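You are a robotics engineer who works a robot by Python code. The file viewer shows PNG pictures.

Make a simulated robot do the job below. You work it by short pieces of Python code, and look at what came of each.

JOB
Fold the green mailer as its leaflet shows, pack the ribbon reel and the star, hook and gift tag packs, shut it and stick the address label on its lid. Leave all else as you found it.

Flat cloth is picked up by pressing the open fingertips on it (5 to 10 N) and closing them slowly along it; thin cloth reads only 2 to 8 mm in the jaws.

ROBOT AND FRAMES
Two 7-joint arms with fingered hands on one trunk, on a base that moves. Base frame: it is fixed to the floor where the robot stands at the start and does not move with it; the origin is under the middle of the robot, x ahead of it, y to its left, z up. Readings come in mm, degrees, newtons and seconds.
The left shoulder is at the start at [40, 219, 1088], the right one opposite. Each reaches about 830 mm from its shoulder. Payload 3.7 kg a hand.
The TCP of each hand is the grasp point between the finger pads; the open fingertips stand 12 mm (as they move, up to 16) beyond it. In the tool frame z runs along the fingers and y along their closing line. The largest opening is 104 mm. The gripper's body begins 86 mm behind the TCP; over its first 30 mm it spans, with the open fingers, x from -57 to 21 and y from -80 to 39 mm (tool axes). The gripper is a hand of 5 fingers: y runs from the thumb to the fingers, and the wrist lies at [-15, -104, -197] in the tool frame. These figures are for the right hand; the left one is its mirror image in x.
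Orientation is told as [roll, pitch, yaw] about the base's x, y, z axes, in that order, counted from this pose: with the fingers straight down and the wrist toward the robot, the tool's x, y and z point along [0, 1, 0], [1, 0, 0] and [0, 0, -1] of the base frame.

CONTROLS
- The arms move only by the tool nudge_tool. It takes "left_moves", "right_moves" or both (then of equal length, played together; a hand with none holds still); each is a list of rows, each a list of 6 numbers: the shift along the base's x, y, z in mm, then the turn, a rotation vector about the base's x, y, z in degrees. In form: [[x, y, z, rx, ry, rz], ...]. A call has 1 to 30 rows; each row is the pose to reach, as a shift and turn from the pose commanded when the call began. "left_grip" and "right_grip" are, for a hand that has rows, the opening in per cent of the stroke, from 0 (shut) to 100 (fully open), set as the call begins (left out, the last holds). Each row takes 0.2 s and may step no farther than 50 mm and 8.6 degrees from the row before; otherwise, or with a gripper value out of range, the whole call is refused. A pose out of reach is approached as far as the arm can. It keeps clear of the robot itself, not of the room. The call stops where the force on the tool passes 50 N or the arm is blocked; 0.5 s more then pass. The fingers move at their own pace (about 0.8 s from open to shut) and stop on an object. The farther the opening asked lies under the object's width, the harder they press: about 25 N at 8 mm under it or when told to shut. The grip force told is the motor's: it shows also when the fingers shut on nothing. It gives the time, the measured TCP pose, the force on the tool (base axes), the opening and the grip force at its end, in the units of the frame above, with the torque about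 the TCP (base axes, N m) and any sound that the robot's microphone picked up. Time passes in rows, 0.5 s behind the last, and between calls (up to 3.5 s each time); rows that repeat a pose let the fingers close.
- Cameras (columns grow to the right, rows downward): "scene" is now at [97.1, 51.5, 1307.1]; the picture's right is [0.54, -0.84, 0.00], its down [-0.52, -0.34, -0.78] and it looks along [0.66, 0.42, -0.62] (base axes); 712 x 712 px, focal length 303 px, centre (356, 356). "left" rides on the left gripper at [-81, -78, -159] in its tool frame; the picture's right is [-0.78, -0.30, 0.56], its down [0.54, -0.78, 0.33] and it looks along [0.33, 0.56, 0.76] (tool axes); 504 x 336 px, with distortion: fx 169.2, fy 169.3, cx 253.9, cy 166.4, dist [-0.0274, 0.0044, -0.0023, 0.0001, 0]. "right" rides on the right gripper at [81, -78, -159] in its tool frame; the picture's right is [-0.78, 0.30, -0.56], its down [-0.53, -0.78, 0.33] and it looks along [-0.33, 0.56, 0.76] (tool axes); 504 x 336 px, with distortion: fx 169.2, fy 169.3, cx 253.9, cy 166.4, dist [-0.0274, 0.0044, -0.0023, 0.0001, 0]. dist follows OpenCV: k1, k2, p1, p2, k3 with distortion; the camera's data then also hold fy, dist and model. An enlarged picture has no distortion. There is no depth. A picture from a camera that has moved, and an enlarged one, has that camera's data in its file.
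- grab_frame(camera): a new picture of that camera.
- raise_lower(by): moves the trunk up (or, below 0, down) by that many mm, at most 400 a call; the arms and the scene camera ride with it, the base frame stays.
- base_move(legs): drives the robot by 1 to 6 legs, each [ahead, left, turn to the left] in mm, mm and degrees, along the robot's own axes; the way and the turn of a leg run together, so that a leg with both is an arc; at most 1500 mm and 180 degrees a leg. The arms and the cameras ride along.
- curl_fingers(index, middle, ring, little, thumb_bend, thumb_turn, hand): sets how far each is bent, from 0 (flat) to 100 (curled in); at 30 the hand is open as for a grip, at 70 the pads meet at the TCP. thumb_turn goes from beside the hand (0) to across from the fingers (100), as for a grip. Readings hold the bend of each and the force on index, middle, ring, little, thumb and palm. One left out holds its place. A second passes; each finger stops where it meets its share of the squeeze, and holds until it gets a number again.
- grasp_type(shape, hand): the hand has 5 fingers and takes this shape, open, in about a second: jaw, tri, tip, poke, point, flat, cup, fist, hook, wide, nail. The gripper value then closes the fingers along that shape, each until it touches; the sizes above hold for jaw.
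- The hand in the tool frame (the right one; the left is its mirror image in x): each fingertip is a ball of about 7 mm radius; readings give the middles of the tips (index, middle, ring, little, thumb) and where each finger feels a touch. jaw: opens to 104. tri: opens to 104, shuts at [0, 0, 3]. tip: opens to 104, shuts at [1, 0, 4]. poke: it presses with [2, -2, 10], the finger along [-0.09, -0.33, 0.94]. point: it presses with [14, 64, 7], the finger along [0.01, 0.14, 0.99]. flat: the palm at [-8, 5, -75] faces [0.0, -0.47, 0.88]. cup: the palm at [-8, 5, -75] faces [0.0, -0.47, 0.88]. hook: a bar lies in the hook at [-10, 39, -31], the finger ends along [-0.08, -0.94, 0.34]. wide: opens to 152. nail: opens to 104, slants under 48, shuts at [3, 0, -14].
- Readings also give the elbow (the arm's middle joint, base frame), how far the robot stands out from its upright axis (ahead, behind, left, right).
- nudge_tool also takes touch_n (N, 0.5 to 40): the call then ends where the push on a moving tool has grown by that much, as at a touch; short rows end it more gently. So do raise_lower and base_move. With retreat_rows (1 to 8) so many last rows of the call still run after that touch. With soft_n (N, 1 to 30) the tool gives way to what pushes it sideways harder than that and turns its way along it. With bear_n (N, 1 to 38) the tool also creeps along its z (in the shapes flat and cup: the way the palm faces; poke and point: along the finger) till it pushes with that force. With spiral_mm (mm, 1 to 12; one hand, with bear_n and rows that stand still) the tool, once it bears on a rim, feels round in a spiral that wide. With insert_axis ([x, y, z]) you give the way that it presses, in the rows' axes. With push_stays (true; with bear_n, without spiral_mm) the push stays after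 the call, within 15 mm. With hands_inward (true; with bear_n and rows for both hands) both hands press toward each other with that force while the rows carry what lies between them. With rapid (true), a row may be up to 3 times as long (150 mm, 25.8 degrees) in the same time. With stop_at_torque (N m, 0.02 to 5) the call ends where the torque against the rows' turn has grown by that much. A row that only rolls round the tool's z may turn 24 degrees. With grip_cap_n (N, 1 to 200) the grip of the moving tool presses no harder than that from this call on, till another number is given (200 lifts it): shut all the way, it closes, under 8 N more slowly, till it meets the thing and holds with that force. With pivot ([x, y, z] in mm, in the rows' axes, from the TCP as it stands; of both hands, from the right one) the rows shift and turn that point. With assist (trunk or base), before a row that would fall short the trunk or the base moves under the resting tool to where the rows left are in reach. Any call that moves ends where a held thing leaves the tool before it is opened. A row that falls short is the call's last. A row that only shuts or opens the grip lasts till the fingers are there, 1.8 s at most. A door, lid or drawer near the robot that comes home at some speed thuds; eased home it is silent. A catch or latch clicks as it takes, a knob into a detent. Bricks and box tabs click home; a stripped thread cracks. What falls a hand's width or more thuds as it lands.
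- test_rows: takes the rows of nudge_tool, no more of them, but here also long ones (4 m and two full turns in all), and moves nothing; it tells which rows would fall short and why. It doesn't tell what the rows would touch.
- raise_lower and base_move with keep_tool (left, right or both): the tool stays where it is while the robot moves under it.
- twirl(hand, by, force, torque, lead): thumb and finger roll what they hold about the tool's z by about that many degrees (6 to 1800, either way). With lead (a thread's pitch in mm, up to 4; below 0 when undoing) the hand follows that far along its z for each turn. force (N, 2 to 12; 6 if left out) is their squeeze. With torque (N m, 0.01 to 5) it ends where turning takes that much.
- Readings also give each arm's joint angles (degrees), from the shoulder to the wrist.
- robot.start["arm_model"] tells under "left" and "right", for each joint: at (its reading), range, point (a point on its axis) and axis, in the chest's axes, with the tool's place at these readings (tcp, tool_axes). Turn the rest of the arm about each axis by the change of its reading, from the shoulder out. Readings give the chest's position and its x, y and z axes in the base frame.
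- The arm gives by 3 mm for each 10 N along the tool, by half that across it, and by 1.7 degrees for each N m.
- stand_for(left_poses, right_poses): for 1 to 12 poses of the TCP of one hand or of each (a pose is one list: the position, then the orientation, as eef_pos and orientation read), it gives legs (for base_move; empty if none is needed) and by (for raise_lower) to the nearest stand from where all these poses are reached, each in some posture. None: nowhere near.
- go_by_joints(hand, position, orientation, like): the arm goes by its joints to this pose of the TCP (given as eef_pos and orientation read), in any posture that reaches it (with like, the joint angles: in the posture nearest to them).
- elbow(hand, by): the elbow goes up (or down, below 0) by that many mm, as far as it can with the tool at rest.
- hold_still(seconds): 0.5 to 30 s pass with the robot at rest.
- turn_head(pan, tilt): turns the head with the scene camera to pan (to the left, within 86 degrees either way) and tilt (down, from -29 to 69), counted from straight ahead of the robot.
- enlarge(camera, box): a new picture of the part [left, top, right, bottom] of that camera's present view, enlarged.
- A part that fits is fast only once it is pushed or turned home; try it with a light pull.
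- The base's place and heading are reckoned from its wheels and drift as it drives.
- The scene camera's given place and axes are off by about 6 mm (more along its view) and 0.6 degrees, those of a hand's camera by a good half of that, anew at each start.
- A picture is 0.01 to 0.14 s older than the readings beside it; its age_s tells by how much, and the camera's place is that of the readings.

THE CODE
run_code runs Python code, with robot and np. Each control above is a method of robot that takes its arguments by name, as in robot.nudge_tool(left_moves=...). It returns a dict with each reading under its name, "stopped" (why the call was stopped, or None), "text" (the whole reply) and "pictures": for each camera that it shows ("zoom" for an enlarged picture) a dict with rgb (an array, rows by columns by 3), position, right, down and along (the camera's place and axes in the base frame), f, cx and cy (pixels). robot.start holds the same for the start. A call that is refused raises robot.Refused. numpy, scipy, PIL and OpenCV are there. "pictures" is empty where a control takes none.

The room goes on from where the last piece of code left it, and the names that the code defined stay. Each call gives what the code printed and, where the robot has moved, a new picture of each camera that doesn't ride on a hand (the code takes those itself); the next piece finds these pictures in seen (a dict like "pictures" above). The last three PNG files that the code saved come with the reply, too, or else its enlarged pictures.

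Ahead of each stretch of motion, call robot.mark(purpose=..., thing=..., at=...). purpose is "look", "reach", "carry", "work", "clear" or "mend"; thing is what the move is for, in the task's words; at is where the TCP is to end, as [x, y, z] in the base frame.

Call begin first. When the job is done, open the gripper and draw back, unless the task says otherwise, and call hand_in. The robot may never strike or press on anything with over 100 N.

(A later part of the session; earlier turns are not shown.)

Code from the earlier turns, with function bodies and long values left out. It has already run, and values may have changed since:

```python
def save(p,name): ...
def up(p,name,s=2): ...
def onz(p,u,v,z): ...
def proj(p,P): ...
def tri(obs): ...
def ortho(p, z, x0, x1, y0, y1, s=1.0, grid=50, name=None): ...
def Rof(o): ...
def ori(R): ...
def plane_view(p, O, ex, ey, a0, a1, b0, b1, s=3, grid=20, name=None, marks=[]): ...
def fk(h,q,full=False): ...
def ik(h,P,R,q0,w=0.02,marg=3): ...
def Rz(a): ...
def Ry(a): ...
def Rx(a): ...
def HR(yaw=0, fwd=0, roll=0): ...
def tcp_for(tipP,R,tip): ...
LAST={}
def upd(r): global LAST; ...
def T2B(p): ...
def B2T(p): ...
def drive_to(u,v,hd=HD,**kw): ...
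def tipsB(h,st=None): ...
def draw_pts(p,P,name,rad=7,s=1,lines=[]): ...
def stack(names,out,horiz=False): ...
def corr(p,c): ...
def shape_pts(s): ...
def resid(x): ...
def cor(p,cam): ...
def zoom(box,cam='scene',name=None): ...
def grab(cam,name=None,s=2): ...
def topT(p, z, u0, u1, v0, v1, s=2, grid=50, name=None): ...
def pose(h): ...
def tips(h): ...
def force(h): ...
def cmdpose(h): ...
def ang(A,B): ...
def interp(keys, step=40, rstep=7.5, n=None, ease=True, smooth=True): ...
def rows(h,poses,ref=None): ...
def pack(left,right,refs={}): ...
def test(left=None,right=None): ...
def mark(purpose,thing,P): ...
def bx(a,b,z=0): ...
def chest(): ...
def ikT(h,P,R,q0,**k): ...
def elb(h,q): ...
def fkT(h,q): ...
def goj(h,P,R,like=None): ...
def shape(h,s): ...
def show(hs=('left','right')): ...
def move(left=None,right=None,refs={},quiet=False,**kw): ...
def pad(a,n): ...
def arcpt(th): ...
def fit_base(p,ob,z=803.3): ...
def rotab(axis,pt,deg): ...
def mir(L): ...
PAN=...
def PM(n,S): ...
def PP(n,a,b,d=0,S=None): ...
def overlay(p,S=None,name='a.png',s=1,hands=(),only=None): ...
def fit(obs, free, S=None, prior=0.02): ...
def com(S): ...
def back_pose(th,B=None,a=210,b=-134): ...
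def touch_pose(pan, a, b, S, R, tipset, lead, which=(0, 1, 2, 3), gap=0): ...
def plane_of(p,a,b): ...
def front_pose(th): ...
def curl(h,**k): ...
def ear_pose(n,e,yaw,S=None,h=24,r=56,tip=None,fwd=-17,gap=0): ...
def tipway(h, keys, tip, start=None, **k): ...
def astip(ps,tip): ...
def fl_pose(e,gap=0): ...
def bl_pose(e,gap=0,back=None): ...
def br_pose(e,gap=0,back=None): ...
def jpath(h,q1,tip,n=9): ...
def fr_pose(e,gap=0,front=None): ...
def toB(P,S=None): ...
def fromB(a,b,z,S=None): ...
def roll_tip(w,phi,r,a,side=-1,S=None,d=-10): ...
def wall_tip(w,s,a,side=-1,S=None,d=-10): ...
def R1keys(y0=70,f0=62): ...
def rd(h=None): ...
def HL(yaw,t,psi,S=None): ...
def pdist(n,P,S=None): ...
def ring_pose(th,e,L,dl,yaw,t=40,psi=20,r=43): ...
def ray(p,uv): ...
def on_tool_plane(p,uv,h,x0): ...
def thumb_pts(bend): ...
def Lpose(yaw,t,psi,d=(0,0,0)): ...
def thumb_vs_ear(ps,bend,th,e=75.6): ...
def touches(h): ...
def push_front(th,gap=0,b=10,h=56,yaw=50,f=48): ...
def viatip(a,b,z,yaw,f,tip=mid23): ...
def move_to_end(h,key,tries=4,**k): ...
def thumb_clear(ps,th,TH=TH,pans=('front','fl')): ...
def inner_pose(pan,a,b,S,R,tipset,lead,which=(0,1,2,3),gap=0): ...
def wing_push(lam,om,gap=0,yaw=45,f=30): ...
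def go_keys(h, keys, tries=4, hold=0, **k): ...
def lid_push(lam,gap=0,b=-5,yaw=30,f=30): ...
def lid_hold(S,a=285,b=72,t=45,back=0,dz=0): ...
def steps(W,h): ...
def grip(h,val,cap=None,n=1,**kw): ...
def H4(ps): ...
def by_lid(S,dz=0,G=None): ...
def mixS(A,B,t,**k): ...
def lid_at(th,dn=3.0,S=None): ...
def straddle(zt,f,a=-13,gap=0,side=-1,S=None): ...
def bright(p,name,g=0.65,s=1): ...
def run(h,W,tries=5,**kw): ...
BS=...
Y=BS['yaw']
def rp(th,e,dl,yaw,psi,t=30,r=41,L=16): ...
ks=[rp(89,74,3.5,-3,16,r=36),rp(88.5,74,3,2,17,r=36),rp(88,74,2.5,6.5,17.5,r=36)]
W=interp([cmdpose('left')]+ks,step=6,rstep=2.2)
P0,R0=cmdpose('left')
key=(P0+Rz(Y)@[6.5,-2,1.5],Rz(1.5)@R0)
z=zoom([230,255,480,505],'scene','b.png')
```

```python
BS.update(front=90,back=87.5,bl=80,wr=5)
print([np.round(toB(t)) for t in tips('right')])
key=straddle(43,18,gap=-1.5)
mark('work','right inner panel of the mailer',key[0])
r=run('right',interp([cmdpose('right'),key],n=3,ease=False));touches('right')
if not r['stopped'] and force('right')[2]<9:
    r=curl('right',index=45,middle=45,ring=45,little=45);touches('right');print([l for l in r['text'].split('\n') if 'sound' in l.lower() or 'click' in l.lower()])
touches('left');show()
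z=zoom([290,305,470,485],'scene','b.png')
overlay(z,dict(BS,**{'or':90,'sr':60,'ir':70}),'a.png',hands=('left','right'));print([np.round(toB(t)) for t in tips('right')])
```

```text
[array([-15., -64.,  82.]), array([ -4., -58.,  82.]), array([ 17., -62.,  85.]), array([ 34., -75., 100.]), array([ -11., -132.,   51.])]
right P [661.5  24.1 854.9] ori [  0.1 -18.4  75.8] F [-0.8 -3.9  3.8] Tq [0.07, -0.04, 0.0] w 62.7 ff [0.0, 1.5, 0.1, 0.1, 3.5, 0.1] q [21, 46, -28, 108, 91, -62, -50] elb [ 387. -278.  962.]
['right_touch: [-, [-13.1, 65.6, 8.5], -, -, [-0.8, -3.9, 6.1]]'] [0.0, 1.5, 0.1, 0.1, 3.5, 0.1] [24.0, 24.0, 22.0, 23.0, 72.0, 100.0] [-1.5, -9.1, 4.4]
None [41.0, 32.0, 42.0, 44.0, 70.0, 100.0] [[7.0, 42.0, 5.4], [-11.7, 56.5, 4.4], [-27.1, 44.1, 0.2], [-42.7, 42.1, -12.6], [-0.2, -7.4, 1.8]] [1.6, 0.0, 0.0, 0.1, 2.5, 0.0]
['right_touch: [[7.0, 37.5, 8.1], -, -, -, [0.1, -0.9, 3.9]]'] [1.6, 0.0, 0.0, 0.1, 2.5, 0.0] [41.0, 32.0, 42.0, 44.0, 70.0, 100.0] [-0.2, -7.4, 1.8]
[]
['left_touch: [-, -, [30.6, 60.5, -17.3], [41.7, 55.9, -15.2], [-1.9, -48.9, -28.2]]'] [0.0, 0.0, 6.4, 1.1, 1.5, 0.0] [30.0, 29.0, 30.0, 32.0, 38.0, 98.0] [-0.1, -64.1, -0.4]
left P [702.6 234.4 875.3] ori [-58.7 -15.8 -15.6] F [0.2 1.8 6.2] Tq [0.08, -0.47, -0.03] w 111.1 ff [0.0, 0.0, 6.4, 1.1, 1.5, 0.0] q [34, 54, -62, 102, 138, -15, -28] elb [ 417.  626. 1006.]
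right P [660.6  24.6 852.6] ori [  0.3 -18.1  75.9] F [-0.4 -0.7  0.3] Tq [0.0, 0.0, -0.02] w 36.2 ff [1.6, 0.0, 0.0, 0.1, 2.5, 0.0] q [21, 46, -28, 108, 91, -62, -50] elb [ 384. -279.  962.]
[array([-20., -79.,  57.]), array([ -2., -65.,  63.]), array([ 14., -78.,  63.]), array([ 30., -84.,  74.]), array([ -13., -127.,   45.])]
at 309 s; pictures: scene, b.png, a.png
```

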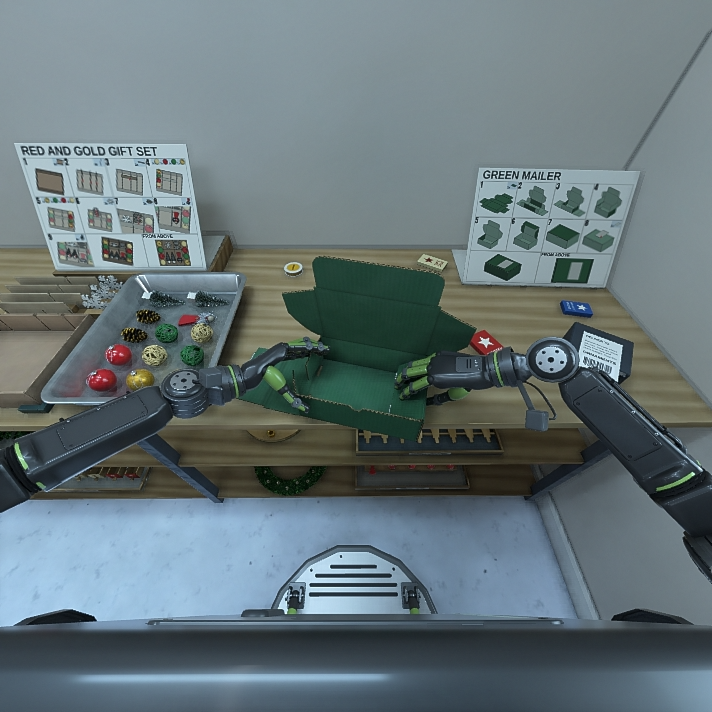

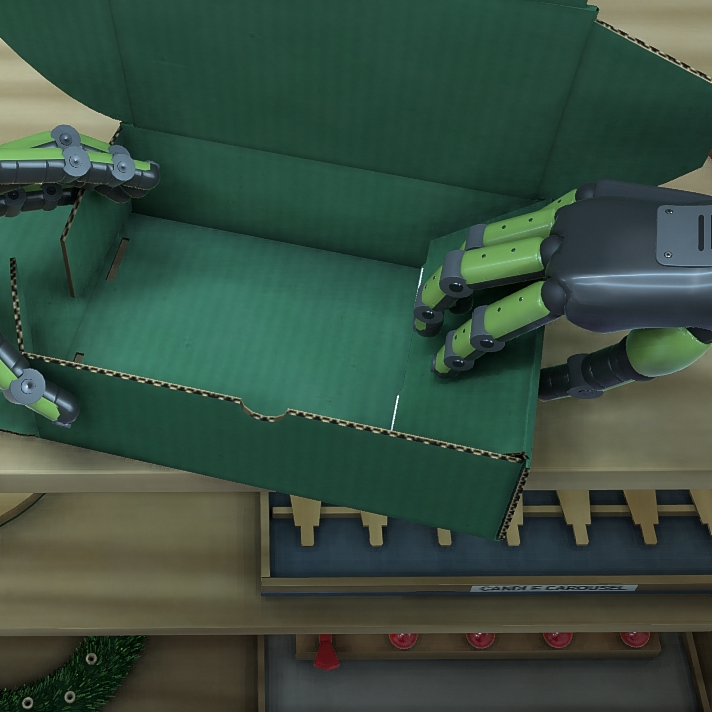

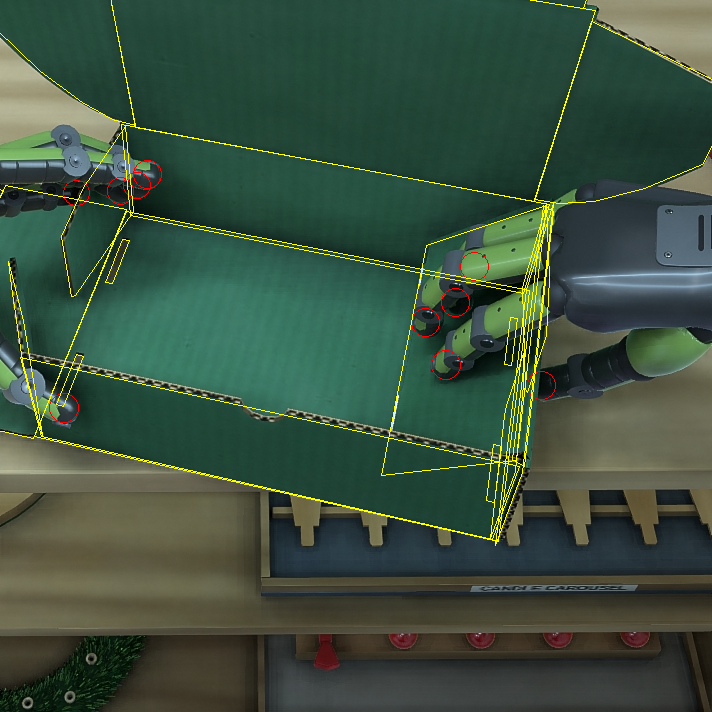

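```python
print(PAN)
p=grab('scene','s0.png',1)
show()
z=zoom([150,250,620,620],'scene','a.png')
pr=grab('right','b.png',2)
pl=grab('left','c.png',2)
touches('right');touches('left')
print([np.round(toB(B2T(t))).tolist() for t in tipsB('right')])
print([np.round(toB(B2T(t))).tolist() for t in tipsB('left')])
```

```text
{'base': (None, None, None, [(-77.5, -120.5), (77.5, -120.5), (77.5, 120.5), (-77.5, 120.5)]), 'front': ('base', (0, 1, 0), (-77.5, 0), [(-77.5, -117.5), (-77.5, 117.5), (-154, 117.5), (-154, -117.5)]), 'back': ('base', (0, -1, 0), (77.5, 0), [(77.5, -117.5), (77.5, 117.5), (154, 117.5), (154, -117.5)]), 'lid': ('back', (0, -1, 0), (154, 0), [(154, -109.5), (154, 109.5), (305, 109.5), (305, -109.5)]), 'tuck': ('lid', (0, -1, 0), (305, 0), [(305, -104.5), (305, 104.5), (358, 104.5), (371, 99), (376, 86), (376, -86), (371, -99), (358, -104.5)]), 'wl': ('lid', (1, 0, 0), (0, 109.5), [(156, 109.5), (158, 122), (168, 138), (190, 158), (220, 177.5), (275, 177.5), (298, 109.5)]), 'wr': ('lid', (-1, 0, 0), (0, -109.5), [(156, -109.5), (158, -122), (168, -138), (190, -158), (220, -177.5), (275, -177.5), (298, -109.5)]), 'bl': ('back', (1, 0, 0), (0, 117.5), [(81, 117.5), (81, 187), (85, 191), (136, 191), (149, 165), (152, 117.5)]), 'br': ('back', (-1, 0, 0), (0, -117.5), [(81, -117.5), (81, -187), (85, -191), (136, -191), (149, -165), (152, -117.5)]), 'fl': ('front', (1, 0, 0), (0, 117.5), [(-81, 117.5), (-81, 187), (-85, 191), (-136, 191), (-149, 165), (-152, 117.5)]), 'fr': ('front', (-1, 0, 0), (0, -117.5), [(-81, -117.5), (-81, -187), (-85, -191), (-136, -191), (-149, -165), (-152, -117.5)]), 'ol': ('base', (1, 0, 0), (0, 120.5), [(-79, 120.5), (79, 120.5), (79, 198), (-79, 198)]), 'sl': ('ol', (1, 0, 0), (0, 198), [(-75, 198), (75, 198), (75, 205), (-75, 205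)]), 'il': ('sl', (1, 0, 0), (0, 205), [(-75, 205), (75, 205), (72, 279.5), (-72, 279.5)]), 'or': ('base', (-1, 0, 0), (0, -120.5), [(-79, -120.5), (79, -120.5), (79, -198), (-79, -198)]), 'sr': ('or', (-1, 0, 0), (0, -198), [(-75, -198), (75, -198), (75, -205), (-75, -205)]), 'ir': ('sr', (-1, 0, 0), (0, -205), [(-75, -205), (75, -205), (72, -279.5), (-72, -279.5)])}
left P [702.6 234.4 875.3] ori [-58.7 -15.8 -15.6] F [0.2 1.8 6.2] Tq [0.08, -0.47, -0.03] w 111.1 ff [0.0, 0.0, 6.4, 1.1, 1.5, 0.0] q [34, 54, -62, 102, 138, -15, -28] elb [ 417.  626. 1006.]
right P [660.6  24.6 852.6] ori [  0.3 -18.1  75.9] F [-0.4 -0.7  0.3] Tq [0.0, 0.0, -0.02] w 36.2 ff [1.6, 0.0, 0.0, 0.1, 2.5, 0.0] q [21, 46, -28, 108, 91, -62, -50] elb [ 384. -279.  962.]
['right_touch: [[7.0, 37.5, 8.1], -, -, -, [0.1, -0.9, 3.9]]'] [1.6, 0.0, 0.0, 0.1, 2.5, 0.0] [41.0, 32.0, 42.0, 44.0, 70.0, 100.0] [-0.2, -7.4, 1.8]
['left_touch: [-, -, [30.6, 60.5, -17.3], [41.7, 55.9, -15.2], [-1.9, -48.9, -28.2]]'] [0.0, 0.0, 6.4, 1.1, 1.5, 0.0] [30.0, 29.0, 30.0, 32.0, 38.0, 98.0] [-0.1, -64.1, -0.4]
[[-20.0, -79.0, 57.0], [-2.0, -65.0, 63.0], [14.0, -78.0, 63.0], [30.0, -84.0, 74.0], [-13.0, -127.0, 45.0]]
[[33.0, 87.0, 93.0], [37.0, 95.0, 78.0], [39.0, 106.0, 68.0], [37.0, 131.0, 61.0], [-86.0, 95.0, 55.0]]
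at 309 s; pictures: a.png, b.png, c.png
```

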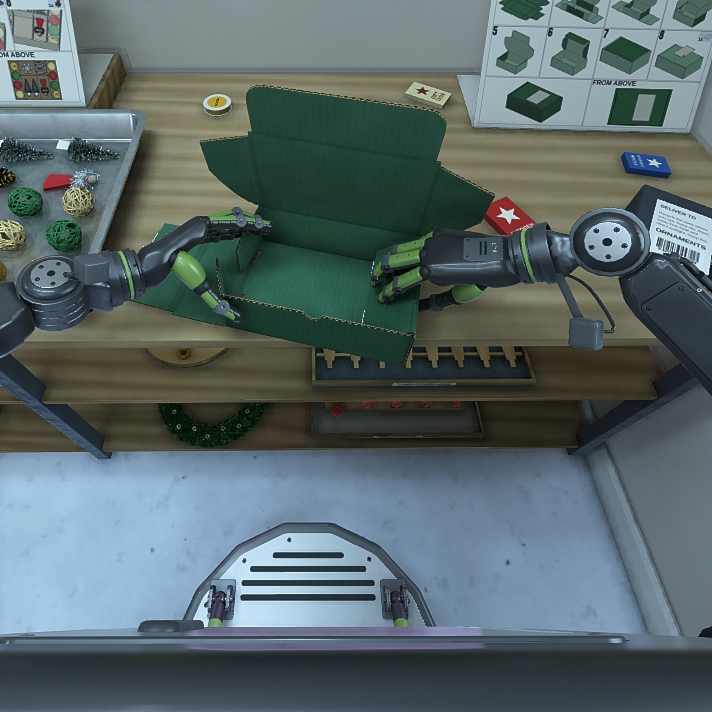

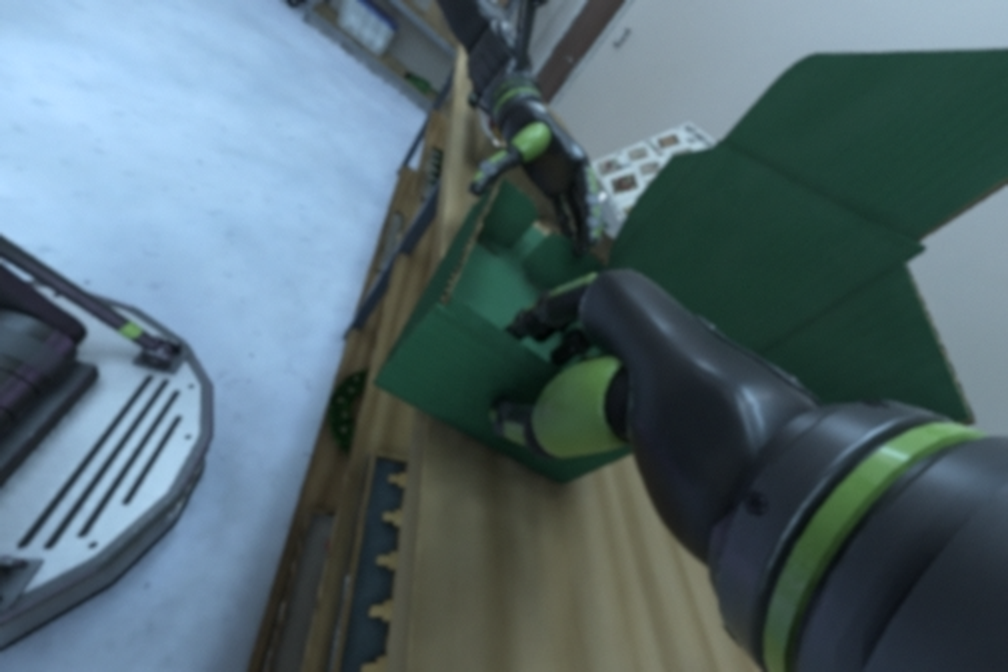

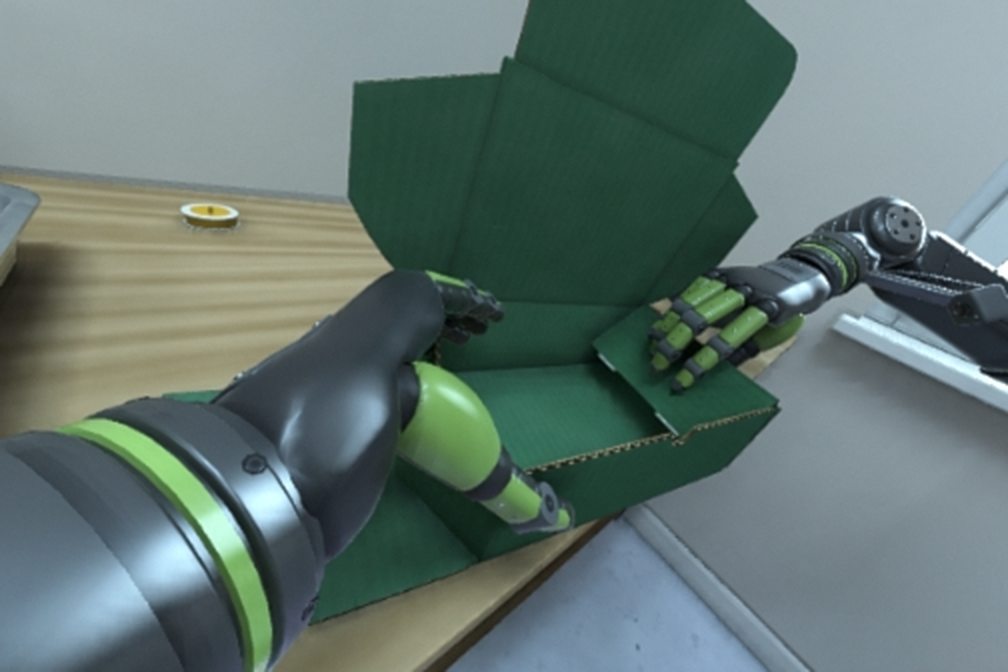

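```python
k=straddle(32,10,gap=-1.5)
mark('work','right side wall of the mailer: roll the inner panel in',k[0])
r=go_keys('right',[k],step=8,rstep=4)
touches('right')
r=curl('right',index=66,middle=66,ring=66,little=60,thumb_bend=70,thumb_turn=100)
print([l for l in r['text'].split('\n') if 'sound' in l.lower() or 'heard' in l.lower() or 'click' in l.lower()])
show();touches('right')
print([np.round(toB(B2T(t))).tolist() for t in tipsB('right')])
pl=grab('left','c.png',2)
z=zoom([180,180,520,400],'scene','a.png')
```

```text
right P [662.7  23.6 842.6] ori [ -0.5 -10.   75.3] F [-2.1 -1.8  3.2] Tq [0.09, -0.0, 0.01] w 34.4 ff [1.5, 0.0, 0.1, 0.0, 2.9, 0.1] q [26, 45, -33, 109, 82, -66, -42] elb [ 396. -271.  967.]
['right_touch: [[8.1, 37.2, 7.8], -, -, -, [-2.8, -1.1, 1.8]]'] [1.5, 0.0, 0.1, 0.0, 2.9, 0.1] [41.0, 32.0, 45.0, 44.0, 69.0, 100.0] [-3.3, -6.3, 0.2]
None [46.0, 56.0, 56.0, 46.0, 69.0, 100.0] [[6.2, 35.6, 5.1], [-10.5, 24.1, 5.9], [-32.0, 23.6, 2.3], [-48.0, 38.2, -10.6], [-5.0, -6.7, 2.8]] [0.1, 3.8, 1.1, 0.1, 2.2, 0.0]
[]
left P [702.6 234.1 875.2] ori [-58.7 -15.8 -15.4] F [-0.6  0.8  7.4] Tq [0.08, -0.5, -0.02] w 111.1 ff [0.0, 0.1, 6.8, 1.1, 0.7, 0.1] q [34, 54, -62, 102, 138, -15, -28] elb [ 417.  626. 1006.]
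right P [661.3  23.2 841.6] ori [ -0.2 -10.   75.3] F [ 1.5  3.1 -0.5] Tq [0.0, 0.04, 0.1] w 30.7 ff [0.1, 3.8, 1.1, 0.1, 2.2, 0.0] q [26, 45, -33, 109, 82, -66, -42] elb [ 398. -272.  967.]
['right_touch: [-, [-10.9, 18.8, 7.0], [-32.6, 17.6, 3.2], -, [-5.0, -0.9, 2.9]]'] [0.1, 3.8, 1.1, 0.1, 2.2, 0.0] [46.0, 56.0, 56.0, 46.0, 69.0, 100.0] [-5.0, -6.7, 2.8]
[[-18.0, -86.0, 39.0], [-1.0, -97.0, 37.0], [20.0, -98.0, 40.0], [36.0, -86.0, 56.0], [-7.0, -128.0, 34.0]]
at 312 s; pictures: scene, c.png, a.png
```

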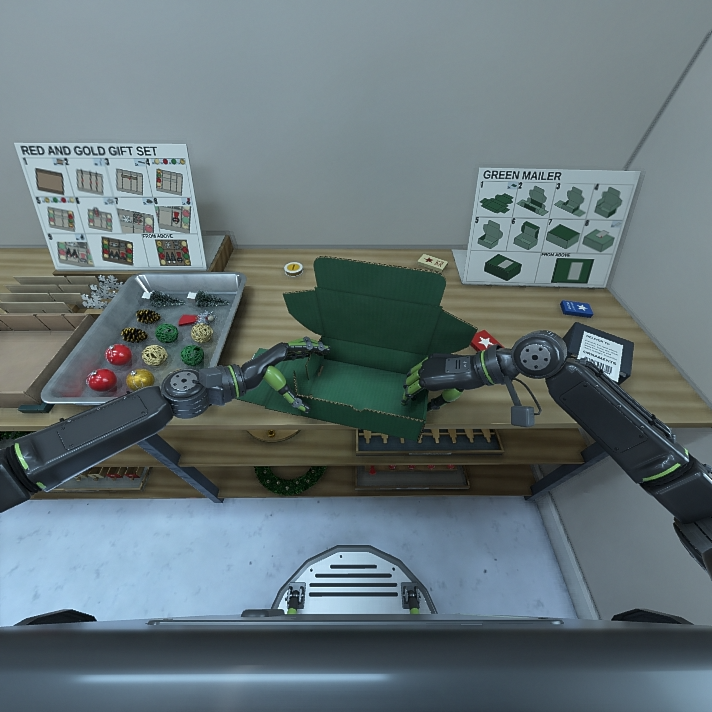

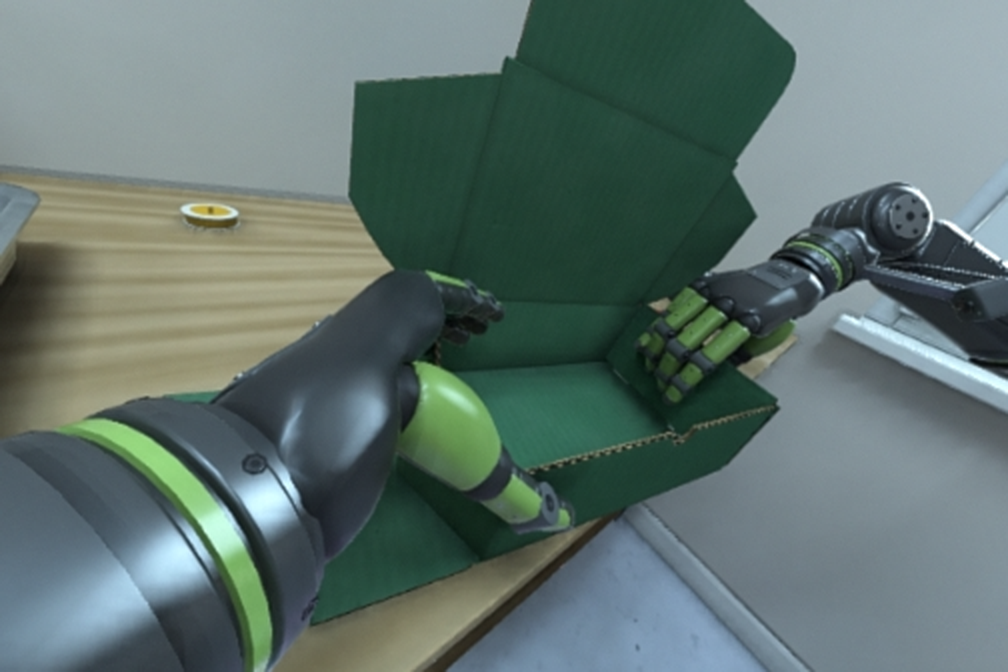

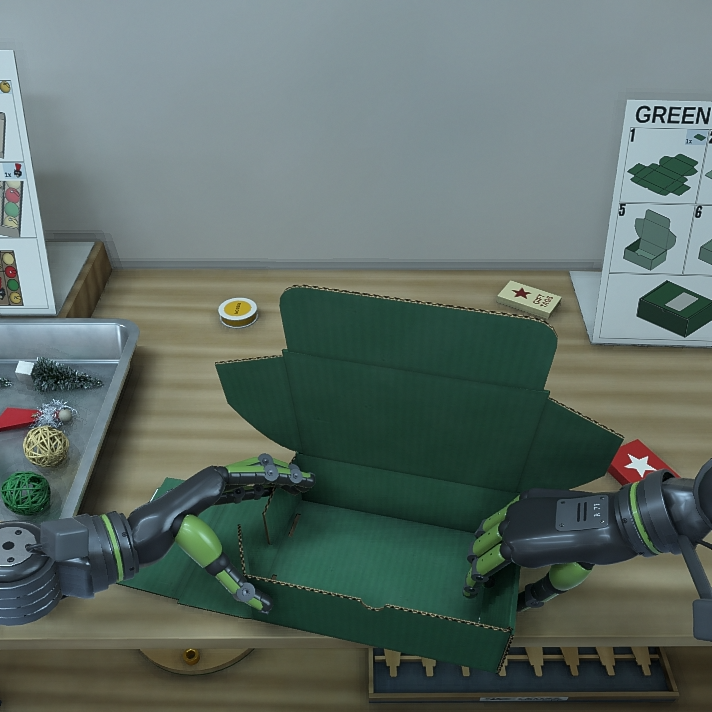

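```python
def snd(r): print([l for l in r['text'].split('\n') if not any(l.startswith(k) for k in ('t:','left_','right_','trunk travel','robot x','stands out','chest ','head pan','left joints allow','right joints allow'))])
r=curl('right',index=72,middle=72,ring=72,little=60,thumb_bend=70,thumb_turn=100)
snd(r)
show();touches('right')
print([np.round(toB(B2T(t))).tolist() for t in tipsB('right')])
pl=grab('left','c.png',2)
z=zoom([250,130,400,230],'left','b.png')
z=zoom([340,330,480,450],'scene','a.png')
```

```text
None [71.0, 70.0, 70.0, 49.0, 68.0, 100.0] [[5.4, 6.2, 2.6], [-10.8, 7.4, 4.1], [-26.3, 7.6, 0.1], [-46.1, 34.5, -11.2], [-1.2, -23.2, 6.3]] [3.1, 2.6, 2.0, 0.0, 6.1, 0.0]
[]
left P [701.5 235.8 873.3] ori [-58.8 -15.7 -15.4] F [ 0.5 -0.7  5.9] Tq [0.06, -0.46, 0.0] w 116.3 ff [0.0, 0.1, 5.8, 0.2, 0.2, 0.0] q [34, 53, -62, 102, 138, -15, -28] elb [ 417.  626. 1006.]
right P [661.8  23.3 841.8] ori [-0.2 -9.9 75.4] F [1.1 1.3 0.5] Tq [-0.07, 0.01, 0.08] w 15.1 ff [3.1, 2.6, 2.0, 0.0, 6.1, 0.0] q [25, 45, -33, 109, 82, -66, -42] elb [ 399. -273.  967.]
['right_touch: [[5.9, 0.4, 3.6], [-10.6, 0.9, 4.6], [-26.2, 1.3, 1.2], -, [-0.7, -16.9, 7.2]]'] [3.1, 2.6, 2.0, 0.0, 6.1, 0.0] [71.0, 70.0, 70.0, 49.0, 68.0, 100.0] [-1.2, -23.2, 6.3]
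[[-17.0, -115.0, 37.0], [-1.0, -114.0, 36.0], [15.0, -114.0, 40.0], [35.0, -90.0, 56.0], [-10.0, -143.0, 28.0]]
at 314 s; pictures: scene, c.png, b.png, a.png
```

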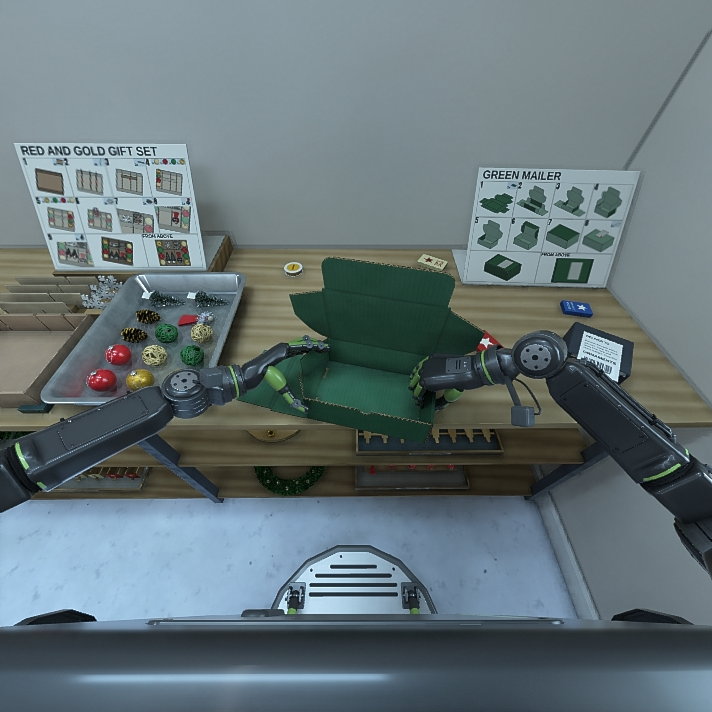

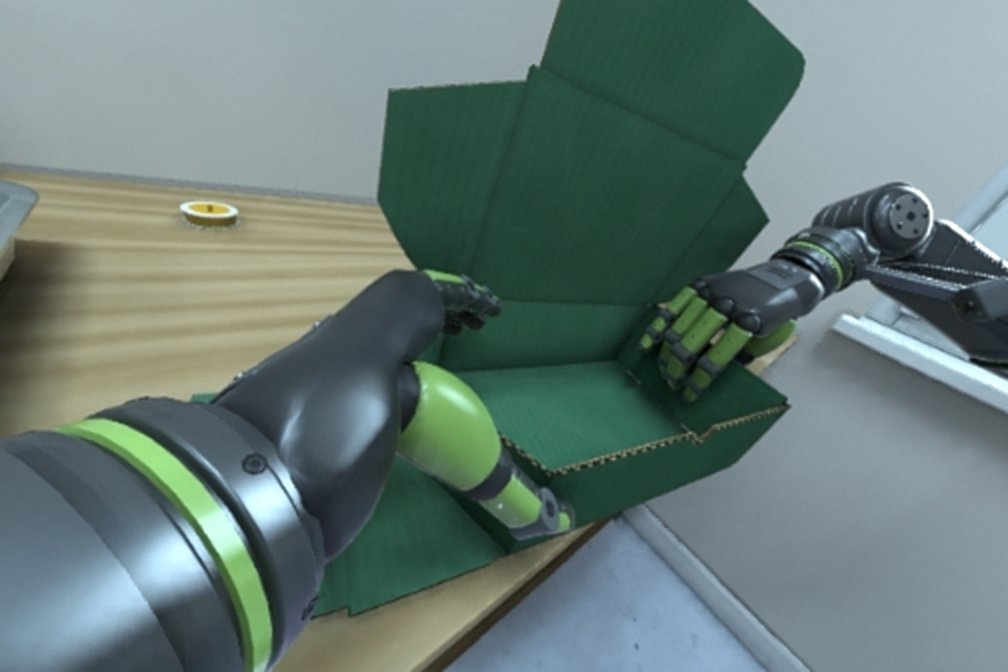

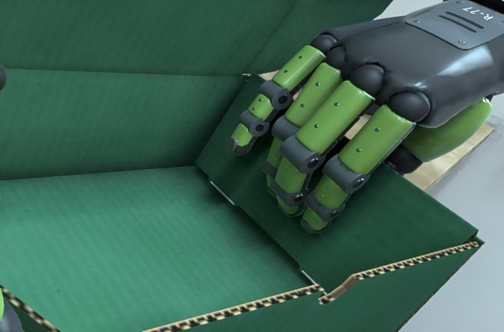

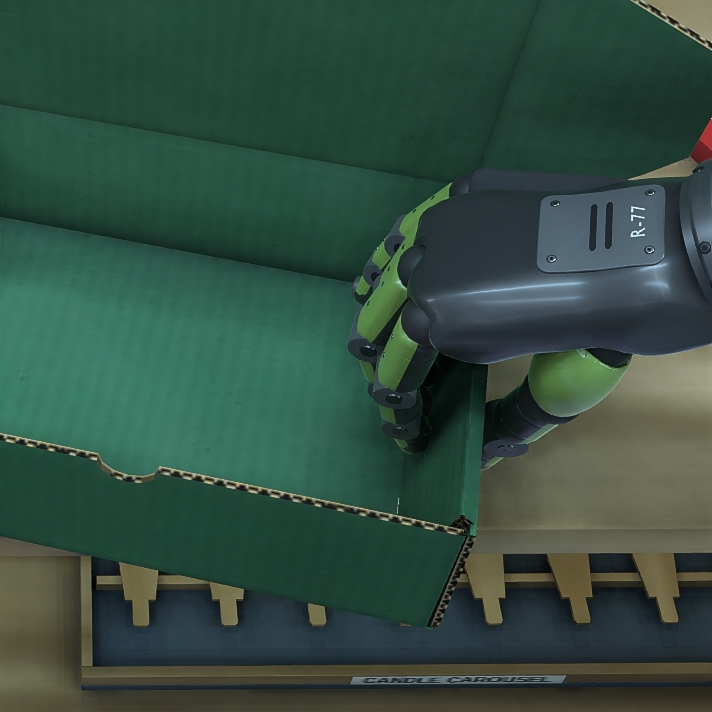

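```python
z=zoom([295,170,365,225],'left','b.png');bright(z,'b.png')
z2=zoom([395,385,445,445],'scene','a.png');bright(z2,'a.png')
print(LAST['text'])
```

```text
t: 313.7
left_eef_pos: [433.1, 600.1, 873.3]
left_orientation: [-58.8, -15.7, 20.2]
left_ft_force: [0.8, -0.3, 5.9]
left_mean force: [-0.04, -0.1, 5.17]
left_ft_torque: [0.32, -0.34, 0.0]
left_gripper_width: 116.3
left_gripper_force: 0.0
left_shape: wide
left_bend: [27.0, 27.0, 24.0, 19.0, 13.0, 97.0]
left_finger forces: [0.0, 0.1, 5.8, 0.2, 0.2, 0.0]
left_fingertips: [[-5.6, 64.2, 0.6], [11.0, 64.8, 0.2], [27.4, 68.3, -4.1], [43.9, 65.2, -24.9], [0.2, -64.8, -2.0]]
left_touch: [-, -, [33.1, 68.1, -19.2], [40.1, 61.4, -21.3], -]
left_joint angles: [34.1, 53.4, -62.0, 102.2, 138.5, -14.8, -28.3]
left_elbow: [-25.5, 751.2, 1006.4]
right_eef_pos: [524.5, 404.2, 841.8]
right_orientation: [-0.2, -9.9, 111.0]
right_ft_force: [0.1, 1.7, 0.5]
right_mean force: [-0.78, 2.01, -0.05]
right_ft_torque: [-0.06, -0.03, 0.08]
right_gripper_width: 15.1
right_gripper_force: 7.0
right_shape: fingers
right_bend: [71.0, 70.0, 70.0, 49.0, 68.0, 100.0]
right_finger forces: [3.1, 2.6, 2.0, 0.0, 6.1, 0.0]
right_fingertips: [[5.4, 6.2, 2.6], [-10.8, 7.4, 4.1], [-26.3, 7.6, 0.1], [-46.1, 34.5, -11.2], [-1.2, -23.2, 6.3]]
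right_touch: [[5.9, 0.4, 3.6], [-10.6, 0.9, 4.6], [-26.2, 1.3, 1.2], -, [-0.7, -16.9, 7.2]]
right_joint angles: [25.4, 45.3, -33.2, 108.9, 82.1, -65.5, -42.1]
right_elbow: [483.3, 9.7, 967.3]
trunk travel left (down, up): [-406.0, 66.0]
robot x, y, heading: [104.6, 274.5, 34.6]
stands out: [540.0, 340.0, 540.0, 516.0]
chest position: [107.5, 281.3, 1167.0]
chest axes: [[0.8199, 0.5725, -0.001], [-0.5725, 0.8199, -0.0003], [0.0006, 0.0008, 1.0]]
head pan, tilt: [0.1, 50.0]
at 314 s; pictures: b.png, a.png
```

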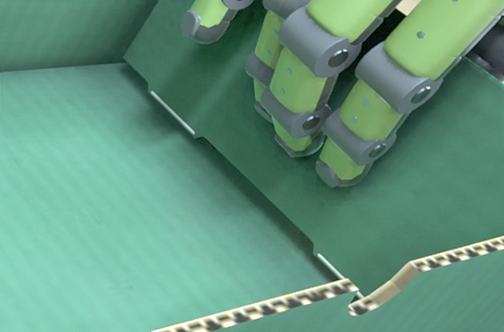

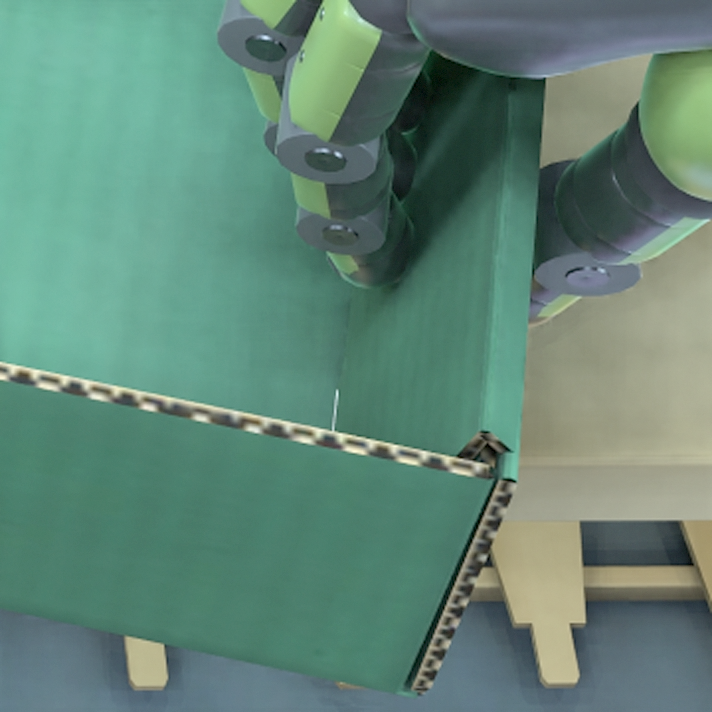

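```python
r=curl('right',index=84,middle=84,ring=84,thumb_bend=84,thumb_turn=100)
snd(r)
show();touches('right');print(LAST['right_gripper_force'])
print([np.round(toB(B2T(t))).tolist() for t in tipsB('right')])
z=zoom([280,150,380,230],'left','b.png');bright(z,'b.png')
z2=zoom([385,375,455,445],'scene','a.png');bright(z2,'a.png')
```

```text
None [71.0, 71.0, 71.0, 56.0, 70.0, 100.0] [[7.5, 3.6, 2.4], [-12.2, 3.9, 2.7], [-26.8, 4.2, 0.3], [-44.9, 27.8, -11.2], [-1.0, -20.4, 6.2]] [4.6, 5.9, 7.4, 0.1, 19.5, 0.0]
[]
left P [702.9 233.5 875.8] ori [-58.7 -16.  -15.7] F [ 0.6 -1.5  6.2] Tq [0.08, -0.5, -0.07] w 116.3 ff [0.1, 0.0, 6.8, 1.3, 0.3, 0.0] q [34, 53, -62, 102, 138, -15, -28] elb [ 418.  628. 1003.]
right P [661.8  22.9 841.2] ori [-0.4 -9.6 75.6] F [-1.7 -0.8  0.3] Tq [-0.13, 0.04, 0.16] w 11.5 ff [4.6, 5.9, 7.4, 0.1, 19.5, 0.0] q [26, 45, -33, 109, 82, -66, -42] elb [ 401. -271.  966.]
['right_touch: [[7.3, 0.5, 2.1], [-12.7, -0.1, 3.6], [-27.3, -0.2, 0.5], -, [-1.6, -15.9, 6.3]]'] [4.6, 5.9, 7.4, 0.1, 19.5, 0.0] [71.0, 71.0, 71.0, 56.0, 70.0, 100.0] [-1.0, -20.4, 6.2]
18.3
[[-19.0, -118.0, 36.0], [1.0, -118.0, 36.0], [16.0, -118.0, 38.0], [34.0, -96.0, 54.0], [-10.0, -141.0, 28.0]]
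at 315 s; pictures: scene, b.png, a.png
```

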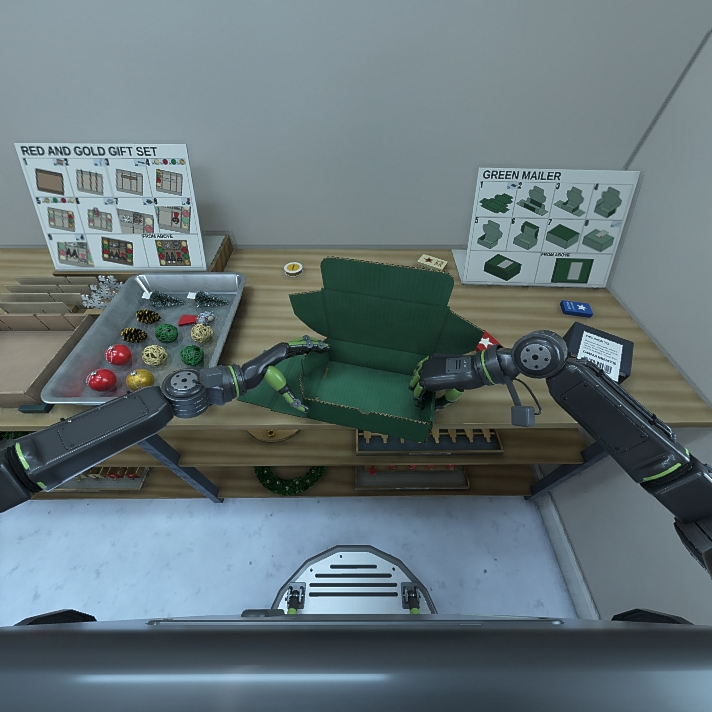

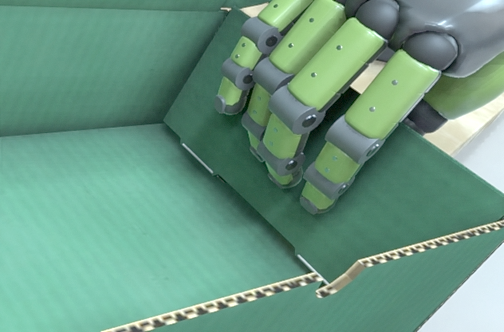

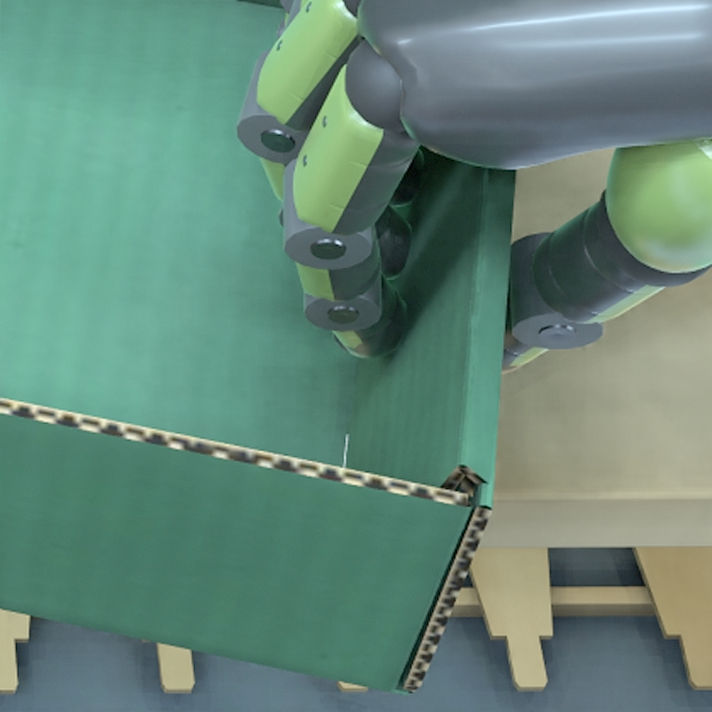

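```python
P,R=cmdpose('right')
mark('work','right side wall: press the tabs into the slots',P+[0,0,-10])
W=[(P+[0,0,-d],R) for d in (2,4,6,8,10)]
r=move(right=W,touch_n=28)
print(r['stopped']);touches('right');print(LAST['right_gripper_force'])
print([np.round(toB(B2T(t))).tolist() for t in tipsB('right')])
z=zoom([280,150,380,230],'left','b.png');bright(z,'b.png')
z2=zoom([385,375,455,445],'scene','a.png');bright(z2,'a.png')
```

```text
right P [661.1  20.5 838. ] ori [-0.6 -9.7 75.5] F [-3.9 -4.9 13.3] Tq [-0.3, 0.06, 0.18] w 9.4 ff [4.4, 5.8, 6.7, 0.0, 22.3, 0.0] q [25, 45, -33, 108, 82, -65, -43] elb [ 399. -275.  968.]
None
['right_touch: [[7.7, -1.4, 0.9], [-11.7, -1.1, 2.1], [-26.8, -0.8, -0.8], -, [-0.3, -14.9, 6.5]]'] [4.4, 5.8, 6.7, 0.0, 22.3, 0.0] [72.0, 71.0, 71.0, 56.0, 70.0, 100.0] [-1.5, -19.2, 4.9]
19.9
[[-18.0, -121.0, 34.0], [1.0, -121.0, 32.0], [15.0, -120.0, 35.0], [33.0, -99.0, 51.0], [-10.0, -143.0, 27.0]]
at 317 s; pictures: scene, b.png, a.png
```

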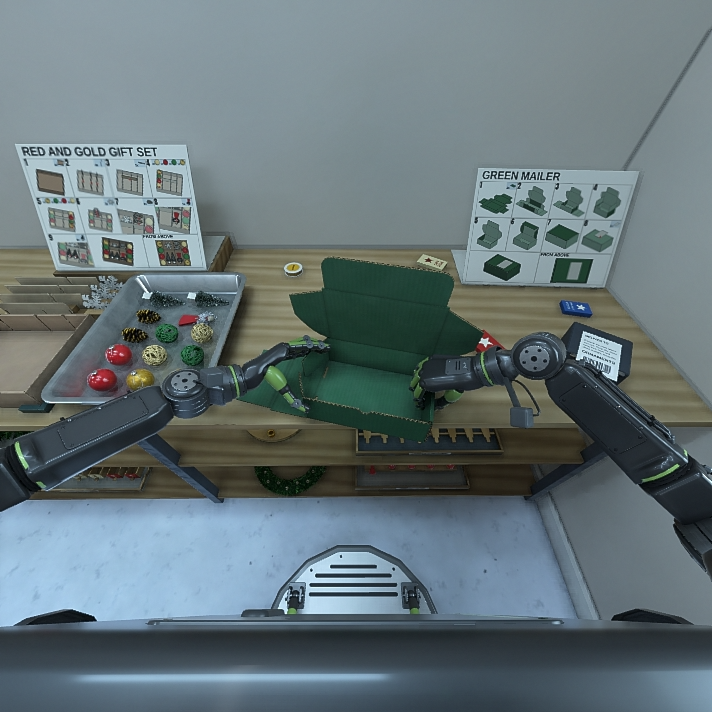

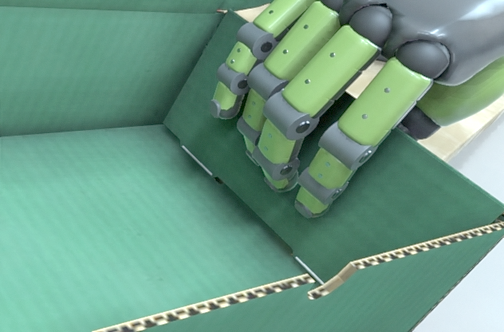

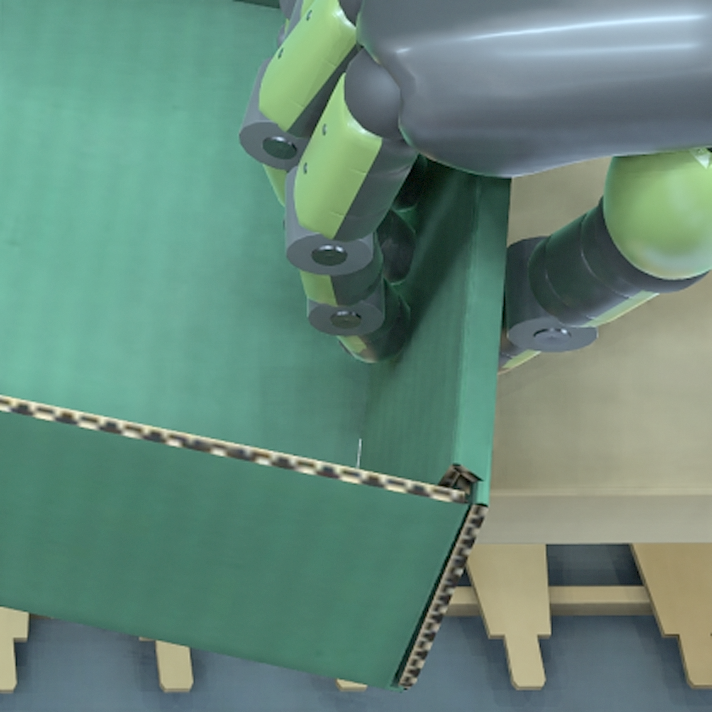

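```python
z=zoom([305,170,355,215],'left','b.png');bright(z,'b.png')
z2=zoom([415,405,450,445],'scene','a.png');bright(z2,'a.png')
z3=zoom([150,130,260,240],'right','c.png');bright(z3,'c.png')
```

```text
at 317 s; pictures: b.png, a.png, c.png
```

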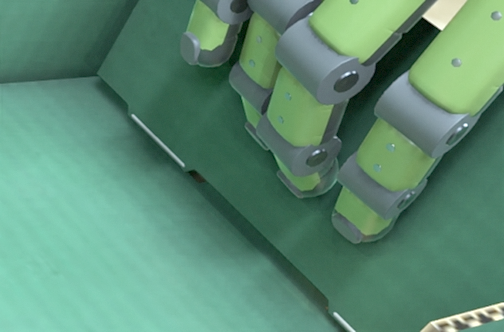

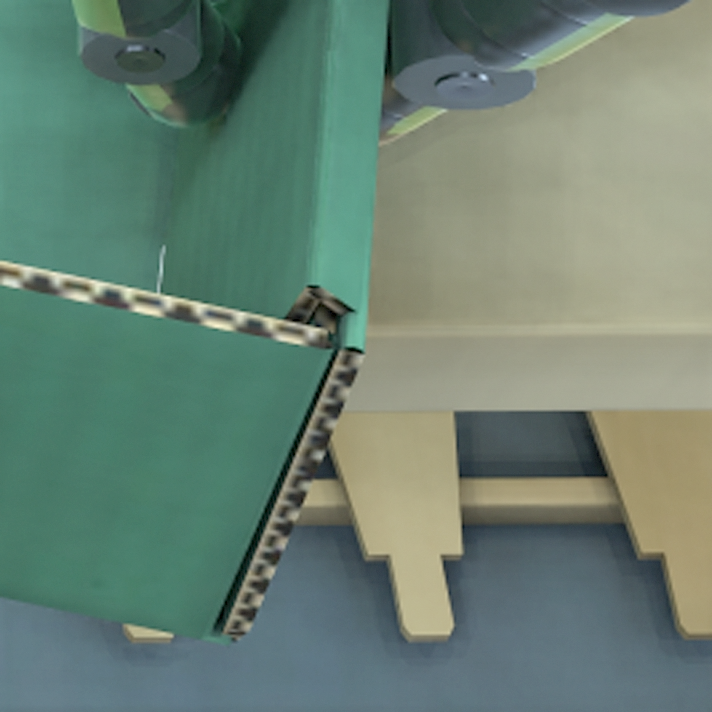

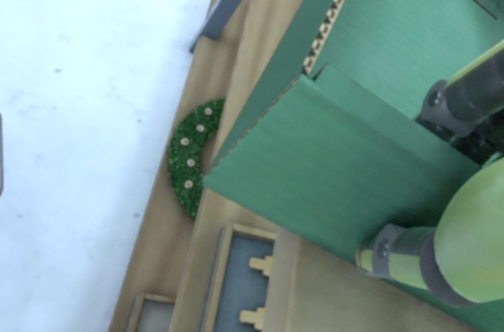

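```python
r=curl('right',index=62,middle=62,ring=62,little=56,thumb_bend=66,thumb_turn=100);snd(r)
show(['right'])
P,R=cmdpose('right');print(P)
print([np.round(toB(B2T(t))).tolist() for t in tipsB('right')])
z=zoom([305,170,355,215],'left','b.png');bright(z,'b.png')
```

```text
None [64.0, 62.0, 63.0, 56.0, 64.0, 100.0] [[8.2, 18.1, 2.8], [-13.0, 17.4, 5.2], [-28.4, 15.1, 2.4], [-43.6, 27.8, -11.5], [-1.2, -25.3, 4.3]] [0.1, 0.1, 1.3, 0.0, 0.1, 0.0]
[]
right P [660.5  24.1 831.1] ori [ -0.3 -10.   75.3] F [-0.4  0.9  0.4] Tq [-0.01, -0.0, 0.06] w 27.5 ff [0.1, 0.1, 1.3, 0.0, 0.1, 0.0] q [24, 45, -34, 108, 82, -64, -43] elb [ 397. -272.  965.]
[660.5  24.1 831.1]
[[-21.0, -103.0, 28.0], [0.0, -103.0, 26.0], [16.0, -106.0, 28.0], [31.0, -96.0, 44.0], [-12.0, -145.0, 19.0]]
at 318 s; pictures: scene, b.png
```

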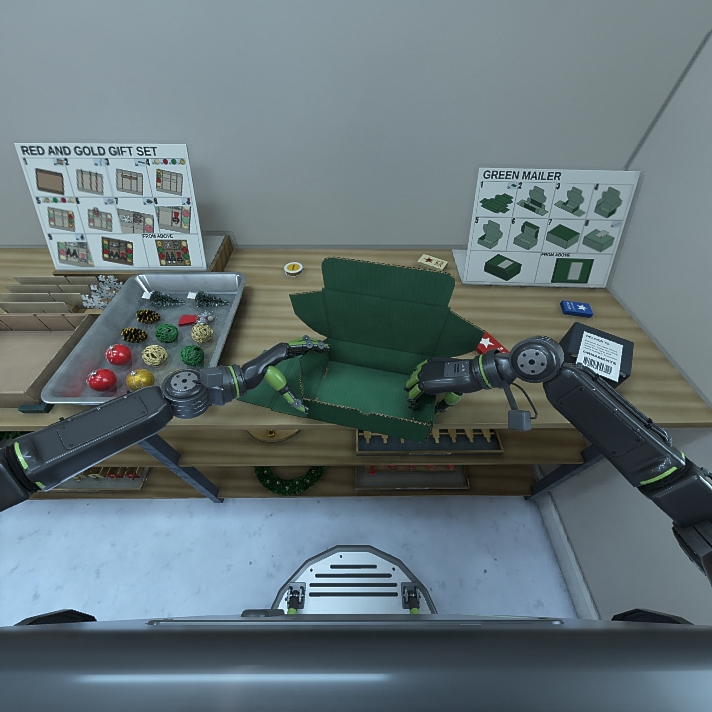

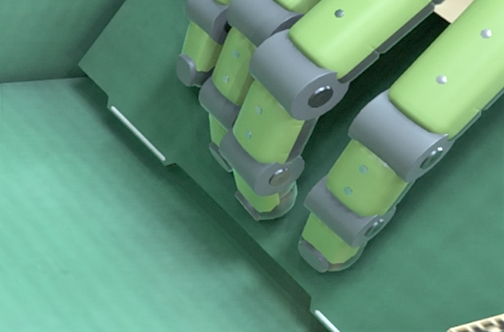

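```python
P,R=cmdpose('right')
d=Rz(BS['yaw'])@np.array([4,-7,-8.])
mark('work','right side wall: press the tabs into the slots',P+d)
r=run('right',[(P+d*0.5,R),(P+d,R)])
r=curl('right',index=92,middle=92,ring=92,little=56,thumb_bend=92,thumb_turn=100);snd(r)
show(['right']);touches('right');print(LAST['right_gripper_force'])
print([np.round(toB(B2T(t))).tolist() for t in tipsB('right')])
z=zoom([305,170,355,215],'left','b.png');bright(z,'b.png')
z2=zoom([415,405,450,445],'scene','a.png');bright(z2,'a.png')
```

```text
right P [663.3  15.9 823.1] ori [ -0.3 -10.   75.3] F [0.6 2.2 1.3] Tq [-0.02, -0.01, 0.01] w 26.1 ff [0.5, 1.7, 0.0, 0.0, 0.1, 0.0] q [24, 45, -33, 106, 83, -64, -46] elb [ 395. -272.  966.]
None [68.0, 69.0, 68.0, 56.0, 67.0, 100.0] [[8.3, 11.3, 2.6], [-8.9, 10.6, 2.8], [-29.4, 11.2, -0.9], [-43.8, 27.8, -12.2], [0.6, -8.6, 0.7]] [7.7, 8.6, 8.9, 0.0, 25.4, 0.0]
[]
right P [662.7  16.  822.4] ori [-0.2 -9.8 75.9] F [-1.5  1.1 -0.1] Tq [-0.06, 0.02, 0.3] w 4.6 ff [7.7, 8.6, 8.9, 0.0, 25.4, 0.0] q [24, 45, -33, 106, 83, -64, -46] elb [ 395. -272.  966.]
['right_touch: [[7.8, 6.4, 2.6], [-7.8, 6.5, 0.6], [-28.9, 7.1, -1.9], -, [0.5, -3.0, 2.0]]'] [7.7, 8.6, 8.9, 0.0, 25.4, 0.0] [68.0, 69.0, 68.0, 56.0, 67.0, 100.0] [0.6, -8.6, 0.7]
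25.7
[[-17.0, -117.0, 18.0], [0.0, -117.0, 18.0], [21.0, -117.0, 22.0], [35.0, -103.0, 36.0], [-9.0, -137.0, 17.0]]
at 321 s; pictures: scene, b.png, a.png
```

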